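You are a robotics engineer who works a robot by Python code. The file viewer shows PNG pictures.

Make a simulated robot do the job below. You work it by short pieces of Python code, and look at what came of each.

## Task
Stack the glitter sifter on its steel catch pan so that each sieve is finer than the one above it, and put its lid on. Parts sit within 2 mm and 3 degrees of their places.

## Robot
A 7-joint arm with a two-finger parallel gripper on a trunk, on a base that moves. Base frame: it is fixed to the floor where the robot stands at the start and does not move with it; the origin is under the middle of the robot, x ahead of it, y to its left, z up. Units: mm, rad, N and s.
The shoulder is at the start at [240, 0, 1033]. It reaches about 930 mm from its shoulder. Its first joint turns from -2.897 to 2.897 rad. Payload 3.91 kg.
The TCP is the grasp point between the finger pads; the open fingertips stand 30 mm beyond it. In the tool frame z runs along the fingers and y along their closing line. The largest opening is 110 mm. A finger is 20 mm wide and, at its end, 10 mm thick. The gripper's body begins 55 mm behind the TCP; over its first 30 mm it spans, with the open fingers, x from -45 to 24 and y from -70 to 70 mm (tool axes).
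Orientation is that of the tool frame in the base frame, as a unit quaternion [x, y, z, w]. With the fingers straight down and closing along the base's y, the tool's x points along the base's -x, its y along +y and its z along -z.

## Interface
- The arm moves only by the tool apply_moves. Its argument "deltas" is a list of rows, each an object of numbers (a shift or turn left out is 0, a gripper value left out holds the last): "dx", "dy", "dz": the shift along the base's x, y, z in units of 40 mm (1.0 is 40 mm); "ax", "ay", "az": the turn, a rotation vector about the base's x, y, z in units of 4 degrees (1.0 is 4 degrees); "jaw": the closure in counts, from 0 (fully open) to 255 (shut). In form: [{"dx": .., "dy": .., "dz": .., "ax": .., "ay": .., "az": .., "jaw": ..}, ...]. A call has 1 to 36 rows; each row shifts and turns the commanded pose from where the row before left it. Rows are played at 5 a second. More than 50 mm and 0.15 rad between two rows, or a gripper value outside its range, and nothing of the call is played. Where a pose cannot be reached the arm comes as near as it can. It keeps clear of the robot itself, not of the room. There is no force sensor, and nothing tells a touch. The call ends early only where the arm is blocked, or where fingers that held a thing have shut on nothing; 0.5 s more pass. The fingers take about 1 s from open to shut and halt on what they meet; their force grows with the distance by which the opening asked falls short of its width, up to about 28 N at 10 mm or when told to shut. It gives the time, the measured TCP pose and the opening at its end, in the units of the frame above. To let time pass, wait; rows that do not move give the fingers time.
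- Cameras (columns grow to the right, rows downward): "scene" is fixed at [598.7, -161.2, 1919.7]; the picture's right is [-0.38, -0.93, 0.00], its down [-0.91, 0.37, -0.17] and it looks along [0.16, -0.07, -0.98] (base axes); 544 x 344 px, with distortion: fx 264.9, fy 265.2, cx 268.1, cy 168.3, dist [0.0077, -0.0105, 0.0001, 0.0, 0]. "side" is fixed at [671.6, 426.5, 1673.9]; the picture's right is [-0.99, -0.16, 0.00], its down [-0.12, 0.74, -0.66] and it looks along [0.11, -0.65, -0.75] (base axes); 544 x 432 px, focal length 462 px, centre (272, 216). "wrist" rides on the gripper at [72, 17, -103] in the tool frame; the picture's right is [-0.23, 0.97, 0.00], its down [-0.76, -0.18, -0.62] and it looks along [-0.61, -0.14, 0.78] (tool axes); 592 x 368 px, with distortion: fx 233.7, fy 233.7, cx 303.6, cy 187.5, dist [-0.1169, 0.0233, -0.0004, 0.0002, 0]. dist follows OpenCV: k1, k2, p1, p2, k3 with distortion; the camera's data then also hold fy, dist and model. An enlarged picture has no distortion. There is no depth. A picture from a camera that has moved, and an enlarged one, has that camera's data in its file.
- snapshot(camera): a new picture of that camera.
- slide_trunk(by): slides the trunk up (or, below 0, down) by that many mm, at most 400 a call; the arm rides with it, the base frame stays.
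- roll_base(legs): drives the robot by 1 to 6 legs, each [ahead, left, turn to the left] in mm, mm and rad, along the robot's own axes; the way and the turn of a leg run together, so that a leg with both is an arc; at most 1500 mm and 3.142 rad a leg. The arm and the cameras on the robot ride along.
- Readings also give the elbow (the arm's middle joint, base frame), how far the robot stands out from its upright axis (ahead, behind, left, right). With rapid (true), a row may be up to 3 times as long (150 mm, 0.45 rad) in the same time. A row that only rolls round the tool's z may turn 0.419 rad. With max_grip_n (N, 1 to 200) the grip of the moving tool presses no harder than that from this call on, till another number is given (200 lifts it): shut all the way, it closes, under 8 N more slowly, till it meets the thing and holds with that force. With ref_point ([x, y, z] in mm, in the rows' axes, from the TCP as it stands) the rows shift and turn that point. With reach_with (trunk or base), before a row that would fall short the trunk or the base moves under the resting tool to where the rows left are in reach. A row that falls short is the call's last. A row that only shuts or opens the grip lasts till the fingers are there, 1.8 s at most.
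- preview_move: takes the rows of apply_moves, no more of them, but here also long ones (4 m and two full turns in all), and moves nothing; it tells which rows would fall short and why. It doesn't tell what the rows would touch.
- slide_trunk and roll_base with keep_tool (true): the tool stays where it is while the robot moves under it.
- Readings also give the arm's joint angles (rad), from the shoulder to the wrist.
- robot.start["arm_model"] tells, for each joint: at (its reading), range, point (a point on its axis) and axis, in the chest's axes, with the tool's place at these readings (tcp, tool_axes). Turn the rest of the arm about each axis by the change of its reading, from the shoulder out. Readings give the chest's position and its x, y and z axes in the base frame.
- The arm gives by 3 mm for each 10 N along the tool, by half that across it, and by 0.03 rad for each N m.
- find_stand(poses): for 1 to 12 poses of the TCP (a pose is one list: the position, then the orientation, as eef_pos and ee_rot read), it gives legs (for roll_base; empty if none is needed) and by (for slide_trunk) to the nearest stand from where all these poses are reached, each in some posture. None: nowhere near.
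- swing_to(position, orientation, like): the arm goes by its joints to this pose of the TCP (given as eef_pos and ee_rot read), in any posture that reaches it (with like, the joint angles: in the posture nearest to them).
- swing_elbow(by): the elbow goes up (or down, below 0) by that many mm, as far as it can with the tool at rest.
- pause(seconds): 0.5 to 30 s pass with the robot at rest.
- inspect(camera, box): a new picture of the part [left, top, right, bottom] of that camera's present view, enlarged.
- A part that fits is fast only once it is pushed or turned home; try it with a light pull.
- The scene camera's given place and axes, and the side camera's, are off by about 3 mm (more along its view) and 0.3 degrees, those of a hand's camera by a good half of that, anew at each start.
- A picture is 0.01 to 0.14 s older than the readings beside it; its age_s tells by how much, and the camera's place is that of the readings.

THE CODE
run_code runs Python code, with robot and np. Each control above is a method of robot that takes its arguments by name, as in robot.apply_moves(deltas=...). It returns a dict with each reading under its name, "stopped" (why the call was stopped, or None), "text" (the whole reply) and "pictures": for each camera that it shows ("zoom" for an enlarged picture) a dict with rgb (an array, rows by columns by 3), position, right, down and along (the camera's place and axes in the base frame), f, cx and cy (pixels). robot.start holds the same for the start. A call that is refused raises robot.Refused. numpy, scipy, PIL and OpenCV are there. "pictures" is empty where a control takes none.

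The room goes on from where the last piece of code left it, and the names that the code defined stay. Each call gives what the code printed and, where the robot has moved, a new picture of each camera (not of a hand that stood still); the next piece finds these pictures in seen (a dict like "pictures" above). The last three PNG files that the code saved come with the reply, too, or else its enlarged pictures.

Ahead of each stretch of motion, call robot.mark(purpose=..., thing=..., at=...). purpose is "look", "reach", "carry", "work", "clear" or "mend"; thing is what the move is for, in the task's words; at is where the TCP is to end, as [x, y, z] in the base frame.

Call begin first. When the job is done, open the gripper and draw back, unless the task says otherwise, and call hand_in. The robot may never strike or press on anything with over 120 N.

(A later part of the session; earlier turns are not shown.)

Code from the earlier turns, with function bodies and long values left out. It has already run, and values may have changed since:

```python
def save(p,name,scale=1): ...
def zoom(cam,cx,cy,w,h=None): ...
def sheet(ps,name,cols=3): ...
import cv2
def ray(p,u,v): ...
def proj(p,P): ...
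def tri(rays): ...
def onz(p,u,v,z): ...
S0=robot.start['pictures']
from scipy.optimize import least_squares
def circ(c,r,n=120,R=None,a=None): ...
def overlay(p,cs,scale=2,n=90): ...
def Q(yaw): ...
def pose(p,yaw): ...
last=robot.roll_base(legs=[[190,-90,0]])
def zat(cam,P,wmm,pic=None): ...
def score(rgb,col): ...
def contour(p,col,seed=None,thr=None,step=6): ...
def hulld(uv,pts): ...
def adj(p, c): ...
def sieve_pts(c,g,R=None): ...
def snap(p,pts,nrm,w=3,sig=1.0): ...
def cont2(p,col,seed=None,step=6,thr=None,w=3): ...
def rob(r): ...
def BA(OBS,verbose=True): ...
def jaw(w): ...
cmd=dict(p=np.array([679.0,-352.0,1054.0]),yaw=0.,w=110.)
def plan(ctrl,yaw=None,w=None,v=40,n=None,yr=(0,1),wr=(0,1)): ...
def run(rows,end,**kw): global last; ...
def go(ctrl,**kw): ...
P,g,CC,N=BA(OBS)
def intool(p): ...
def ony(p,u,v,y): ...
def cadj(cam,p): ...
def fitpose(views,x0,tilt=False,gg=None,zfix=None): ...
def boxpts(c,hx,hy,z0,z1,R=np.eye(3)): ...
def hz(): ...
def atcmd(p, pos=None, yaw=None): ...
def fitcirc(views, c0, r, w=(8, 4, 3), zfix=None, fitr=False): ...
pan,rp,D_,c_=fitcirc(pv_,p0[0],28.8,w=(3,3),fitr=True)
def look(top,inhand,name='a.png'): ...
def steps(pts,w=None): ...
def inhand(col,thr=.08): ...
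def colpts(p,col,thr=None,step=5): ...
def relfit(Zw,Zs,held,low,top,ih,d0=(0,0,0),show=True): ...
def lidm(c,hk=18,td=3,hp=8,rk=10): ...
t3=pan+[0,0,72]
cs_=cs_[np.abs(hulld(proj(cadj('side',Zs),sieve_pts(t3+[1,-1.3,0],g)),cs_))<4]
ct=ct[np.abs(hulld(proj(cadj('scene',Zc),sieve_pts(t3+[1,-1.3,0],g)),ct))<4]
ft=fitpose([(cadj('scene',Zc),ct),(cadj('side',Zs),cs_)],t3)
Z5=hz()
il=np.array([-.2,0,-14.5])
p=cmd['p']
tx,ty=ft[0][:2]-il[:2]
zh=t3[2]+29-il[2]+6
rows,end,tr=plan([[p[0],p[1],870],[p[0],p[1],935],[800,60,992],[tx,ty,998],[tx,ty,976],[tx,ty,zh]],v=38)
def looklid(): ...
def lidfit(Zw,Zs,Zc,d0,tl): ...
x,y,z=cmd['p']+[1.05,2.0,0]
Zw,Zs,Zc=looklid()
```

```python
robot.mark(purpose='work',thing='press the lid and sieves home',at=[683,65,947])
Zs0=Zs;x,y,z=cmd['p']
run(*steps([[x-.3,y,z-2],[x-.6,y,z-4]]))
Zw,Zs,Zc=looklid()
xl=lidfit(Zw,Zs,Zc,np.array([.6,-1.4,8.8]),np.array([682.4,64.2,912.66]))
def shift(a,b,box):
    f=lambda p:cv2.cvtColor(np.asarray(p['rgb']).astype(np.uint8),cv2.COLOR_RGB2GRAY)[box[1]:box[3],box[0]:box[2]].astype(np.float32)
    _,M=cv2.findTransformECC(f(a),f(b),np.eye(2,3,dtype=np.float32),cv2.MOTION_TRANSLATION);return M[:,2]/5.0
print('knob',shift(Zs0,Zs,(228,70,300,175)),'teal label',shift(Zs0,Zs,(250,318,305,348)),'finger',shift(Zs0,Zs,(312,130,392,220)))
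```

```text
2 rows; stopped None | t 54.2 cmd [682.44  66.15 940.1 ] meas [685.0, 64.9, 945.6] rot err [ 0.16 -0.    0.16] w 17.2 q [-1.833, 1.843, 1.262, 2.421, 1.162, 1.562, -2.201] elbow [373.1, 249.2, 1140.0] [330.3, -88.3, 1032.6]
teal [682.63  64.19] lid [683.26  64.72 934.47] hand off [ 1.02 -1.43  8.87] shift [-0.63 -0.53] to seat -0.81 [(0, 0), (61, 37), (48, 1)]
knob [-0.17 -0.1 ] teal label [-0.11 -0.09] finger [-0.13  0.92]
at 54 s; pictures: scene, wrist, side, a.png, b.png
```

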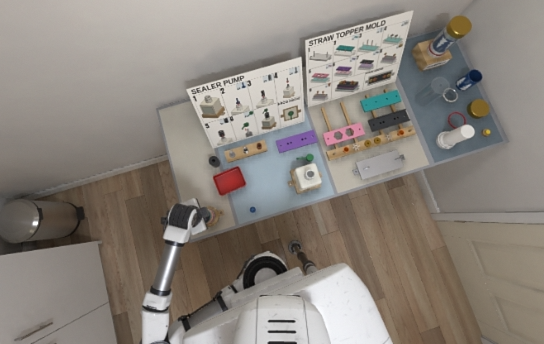

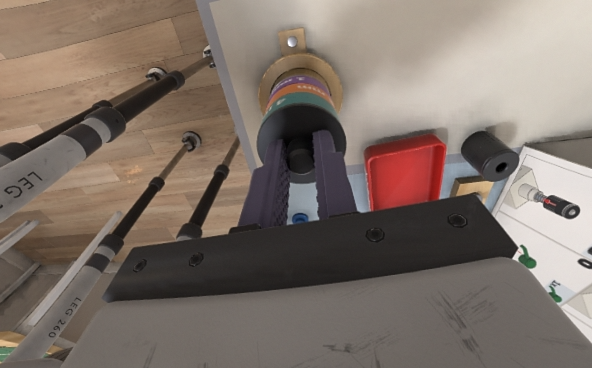

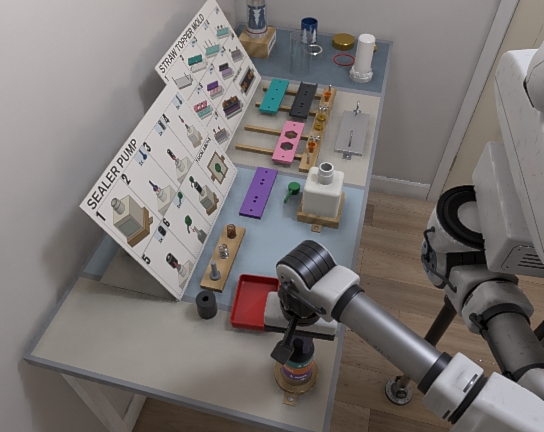

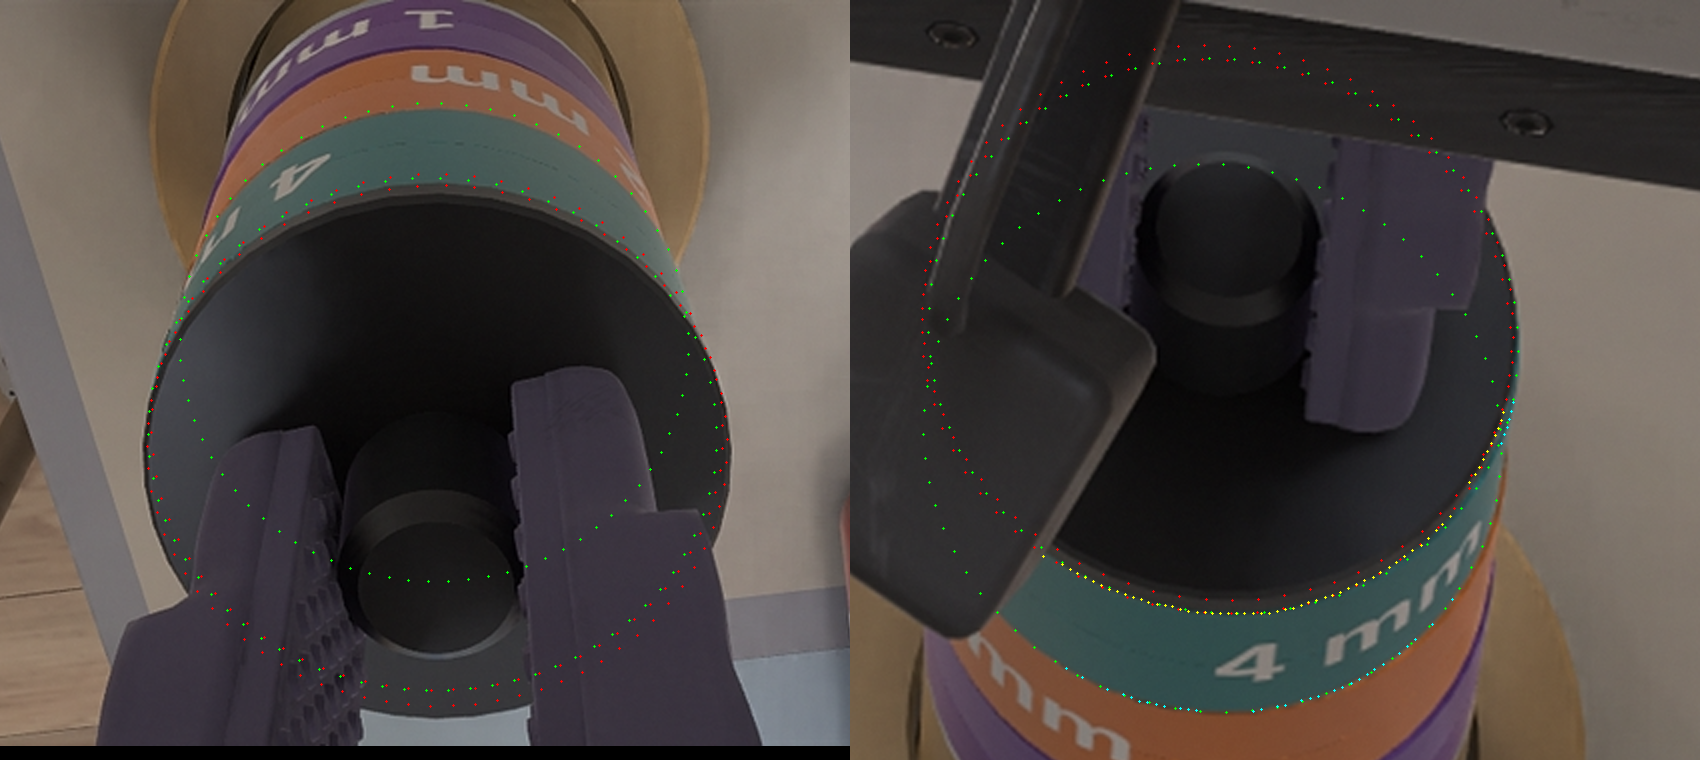

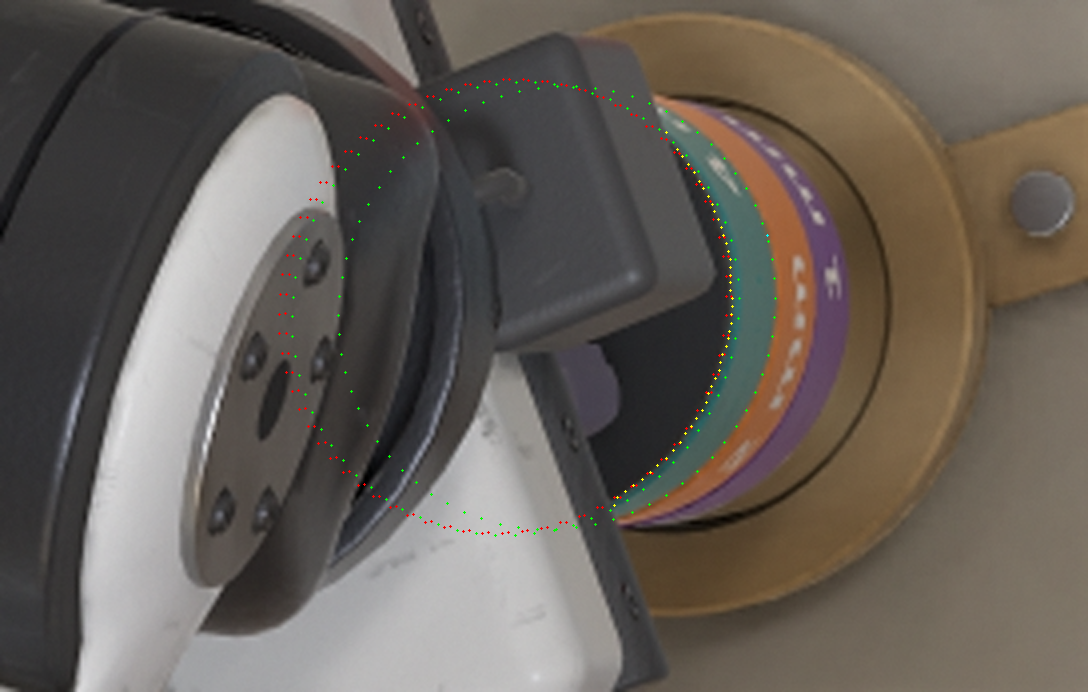

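```python
x,y,z=cmd['p'];il=il+[0,0,2.2]
run(*steps([[x-.6,y,z+3.5],[x-1.4,y,z+5.7]]))
Zw,Zs,Zc=looklid()
k=shift(Zs0,Zs,(228,70,300,175));print('knob',k,'teal label',shift(Zs0,Zs,(250,318,305,348)))
c0=np.array([683.07-k[0],64.76+k[1],934.4])
xl=lidfit(Zw,Zs,Zc,c0-cmd['p']-il,np.array([682.2,64.3,912.66]))
```

```text
2 rows; stopped None | t 54.9 cmd [681.04  66.15 945.8 ] meas [682.3, 64.9, 946.7] rot err [0.16 0.16 0.08] w 16.9 q [-1.84, 1.843, 1.257, 2.426, 1.157, 1.564, -2.199] elbow [369.9, 250.7, 1137.7] [330.8, -88.1, 1032.2]
knob [2.34 0.19] teal label [1.15 0.19]
teal [681.45  64.28] lid [680.82  64.58 934.26] hand off [-0.02 -1.57  0.76] shift [ 0.63 -0.3 ] to seat -0.6 [(31, 11), (50, 32), (21, 3)]
at 55 s; pictures: scene, wrist, side, a.png, b.png
```

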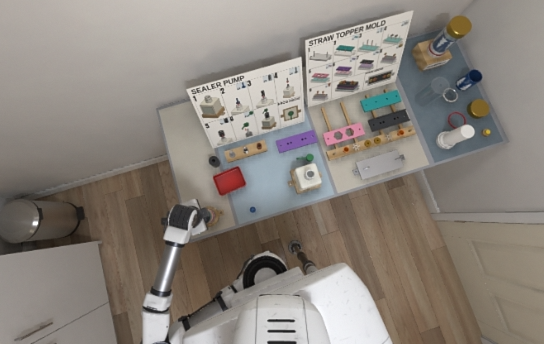

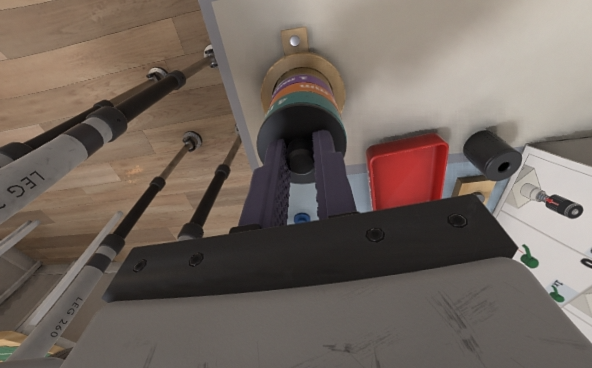

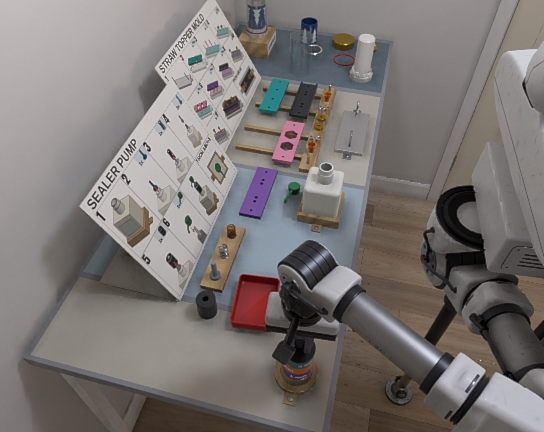

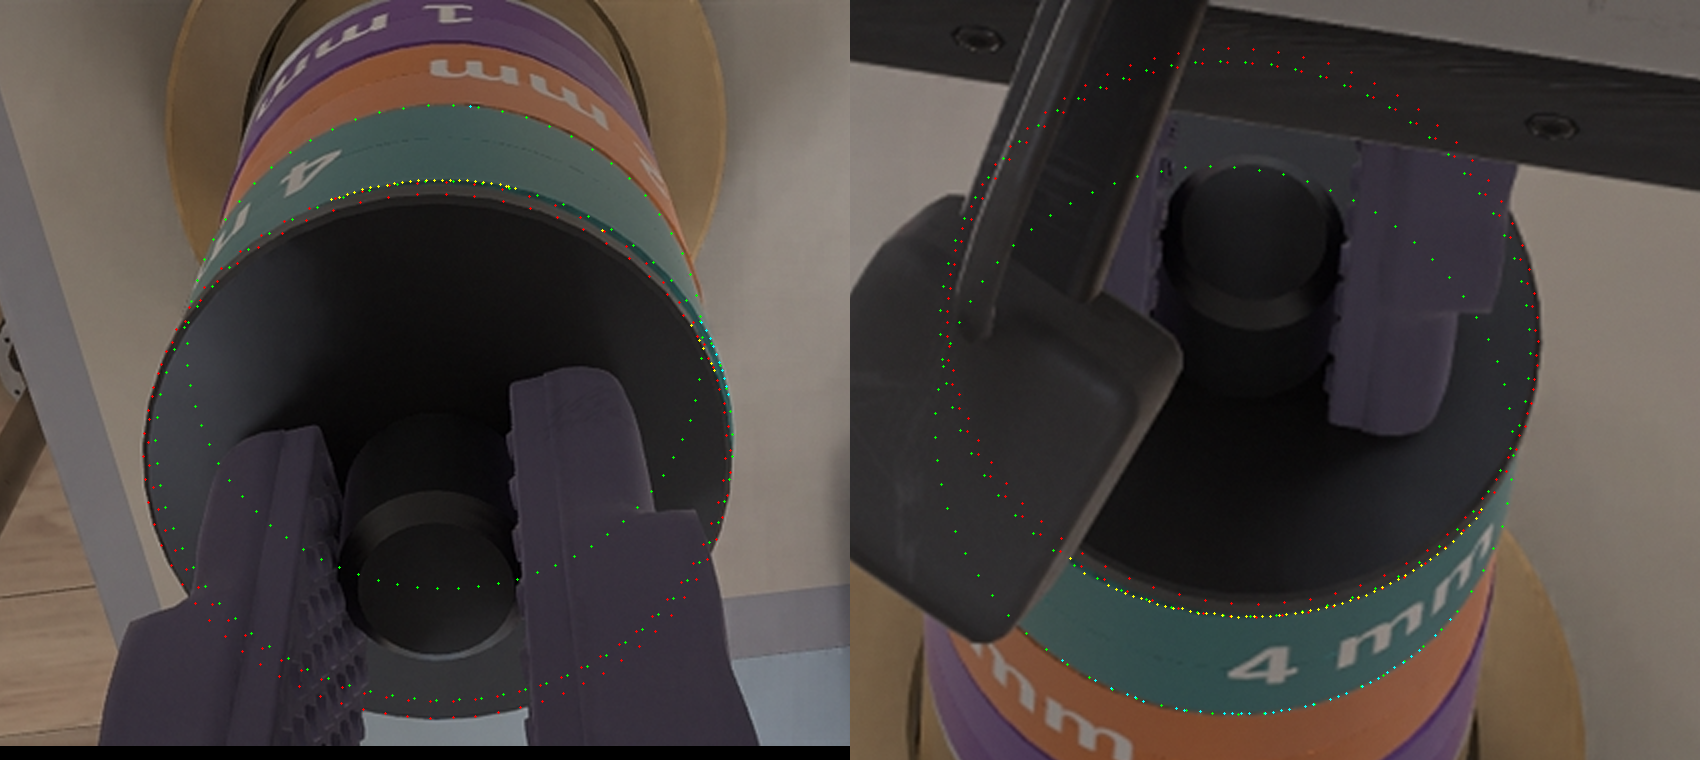

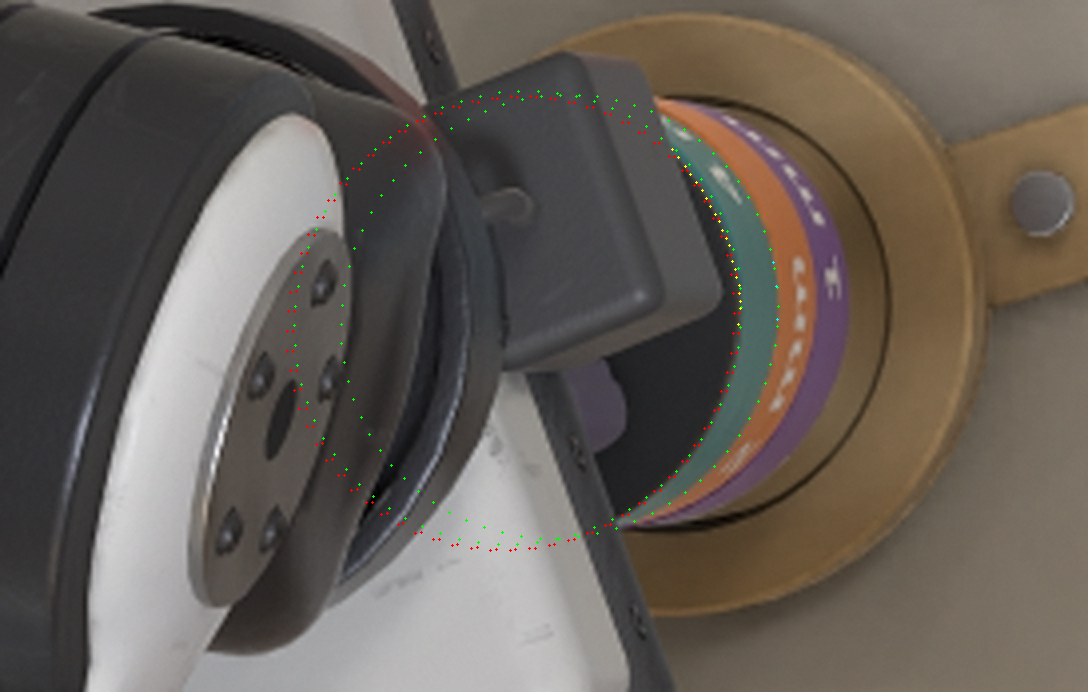

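```python
robot.mark(purpose='clear',thing='sifter lid',at=[600,130,1035])
run([dict(jaw=jaw(44))],dict(w=44))
assert last['gripper_width']>35
p=cmd['p']
rows,end,tr=plan([[p[0],p[1],975],[p[0],p[1],1020],[600,130,1035]],v=34,w=110,wr=(0.1,.9))
pv=robot.preview_move(deltas=rows);print(pv['text'])
if 'every row is in reach' not in pv['text']:
    rows,end,tr=plan([[p[0],p[1],1050]],v=34,w=110,wr=(0.1,.9))
run(rows,end)
mid=np.array([pan[0],pan[1],880])
Fw=zat('wrist',mid,130);Fs=zat('side',mid,125);Fc=zat('scene',mid,115)
sheet([Fw,Fs,Fc],'a.png',3)
for col,z in (('purple',24),('orange',48),('teal',72)):
    V=[]
    for cam,Z in (('side',Fs),('scene',Fc)):
        q=cadj(cam,Z);c=colpts(Z,col,step=3,thr={'teal':.03,'purple':.04,'orange':.08}[col]);c=c[np.abs(hulld(proj(q,sieve_pts(pan+[0,0,z],g)),c))<4];V.append((q,c))
    f=fitpose(V,pan+[0,0,z]);print(col,f[0]-pan,[len(v[1]) for v in V])
V=[(cadj('side',Fs),None),(cadj('scene',Fc),None)]
lc,lr,D_,_=fitcirc(V,[680.8,64.6,915],29.2,w=(4,3),fitr=True);print('lid disc',lc-pan,lr)
now={c:robot.snapshot(camera=c)['pictures'][c] for c in ('side','scene')}
sheet([S0['side'],now['side'],S0['scene'],now['scene']],'b.png',2)
```

```text
1 rows; stopped None | t 55.9 cmd [681.04  66.15 945.8 ] meas [682.3, 64.8, 947.0] rot err [ 0.16 -0.    0.08] w 43.9 q [-1.84, 1.843, 1.257, 2.426, 1.157, 1.564, -2.199] elbow [372.6, 252.8, 1141.4] [332.3, -88.7, 1032.2]
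every row is in reach
7 rows; stopped None | t 58.3 cmd [ 600.  130. 1035.] meas [599.1, 128.1, 1034.3] rot err [0.24 0.08 0.  ] w 109.9 q [-2.019, 1.621, 0.888, 2.346, 1.023, 2.0, -2.037] elbow [300.9, 244.3, 1070.7] [330.9, -89.8, 1033.0]
purple [-0.05 -0.38 24.69] [64, 50]
orange [ 0.49 -0.79 47.63] [29, 26]
teal [ 0.36 -0.24 72.51] [72, 70]
lid disc [ 0.26 -0.23 75.68] 29.009732948327187
at 58 s; pictures: scene, wrist, side, a.png, b.png
```

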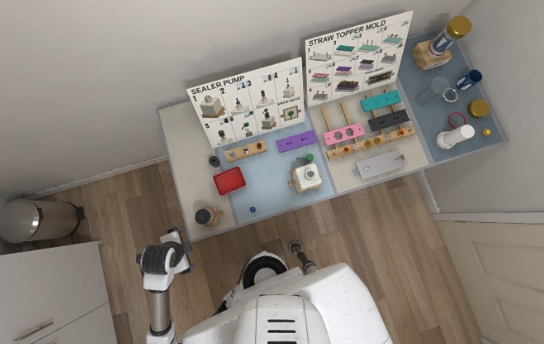

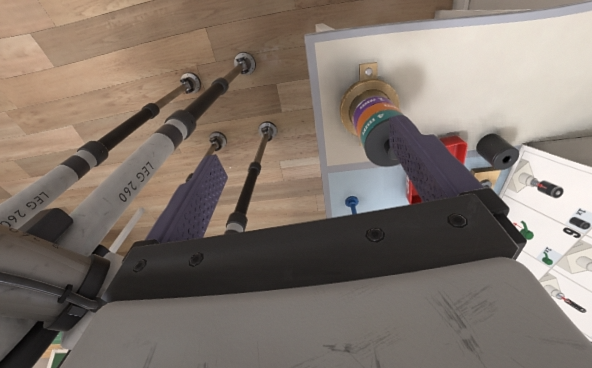

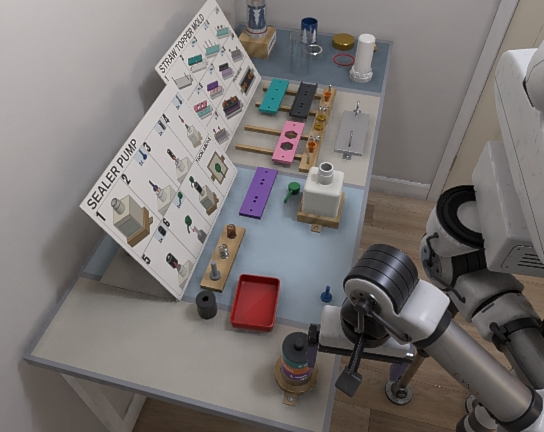

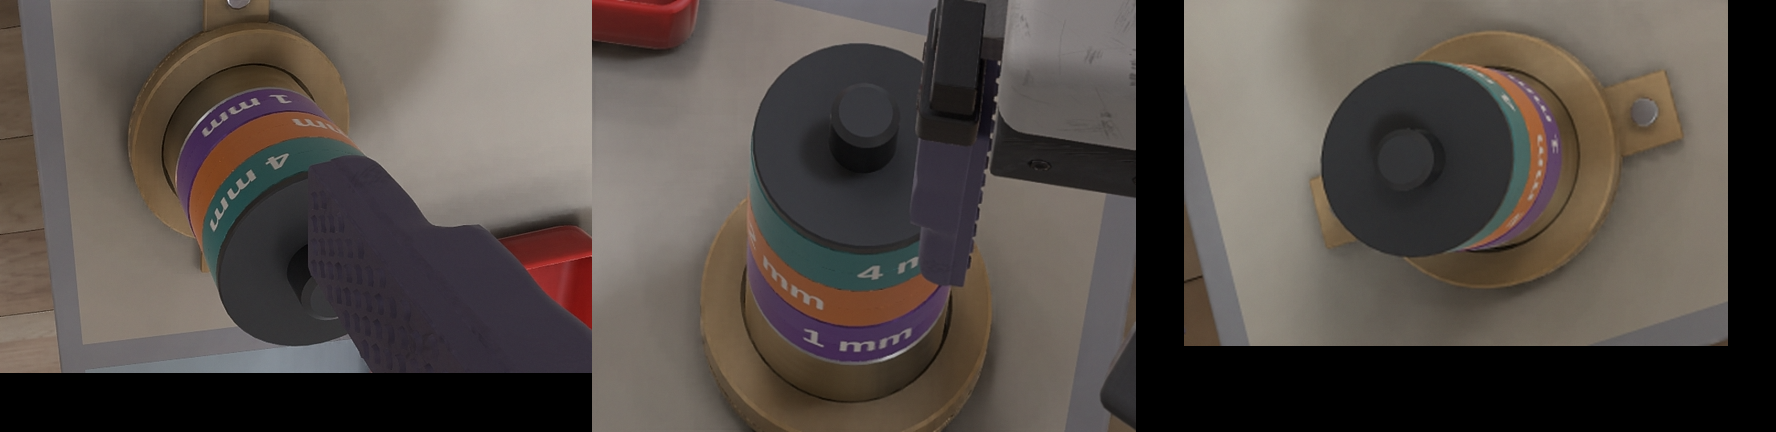

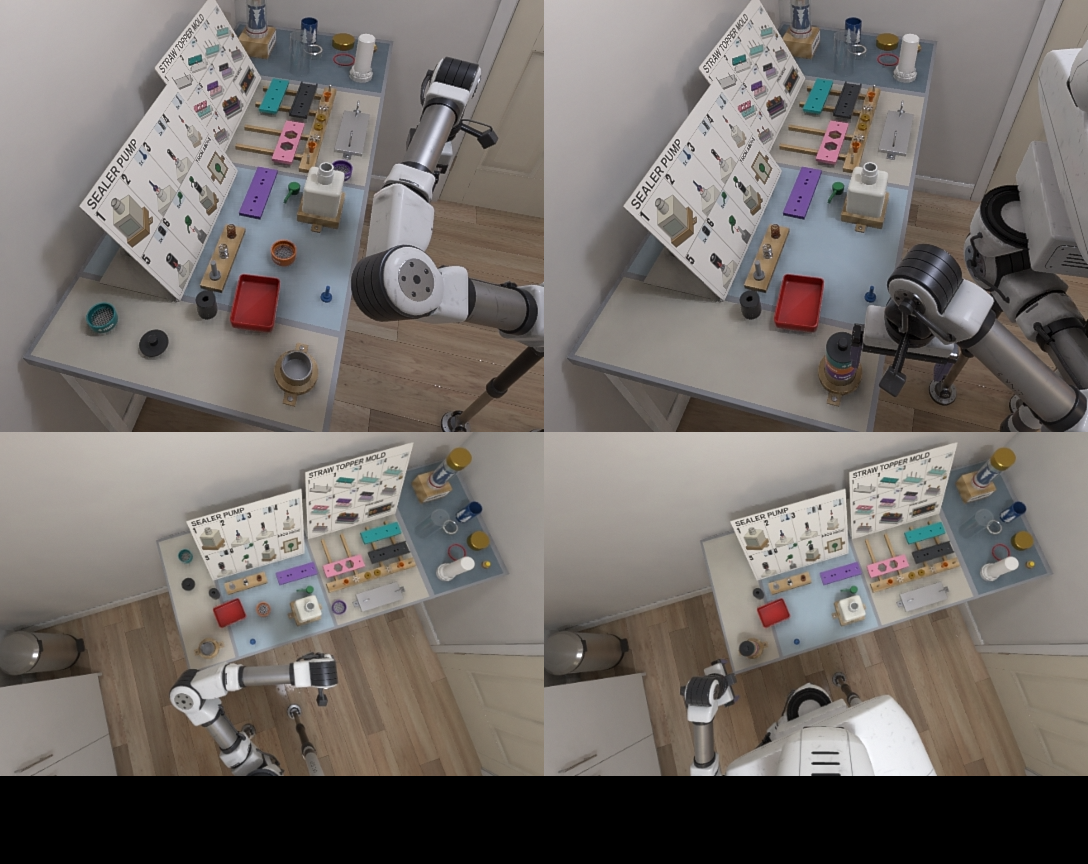

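Request:
hand_in()

```text
Handed in.
```

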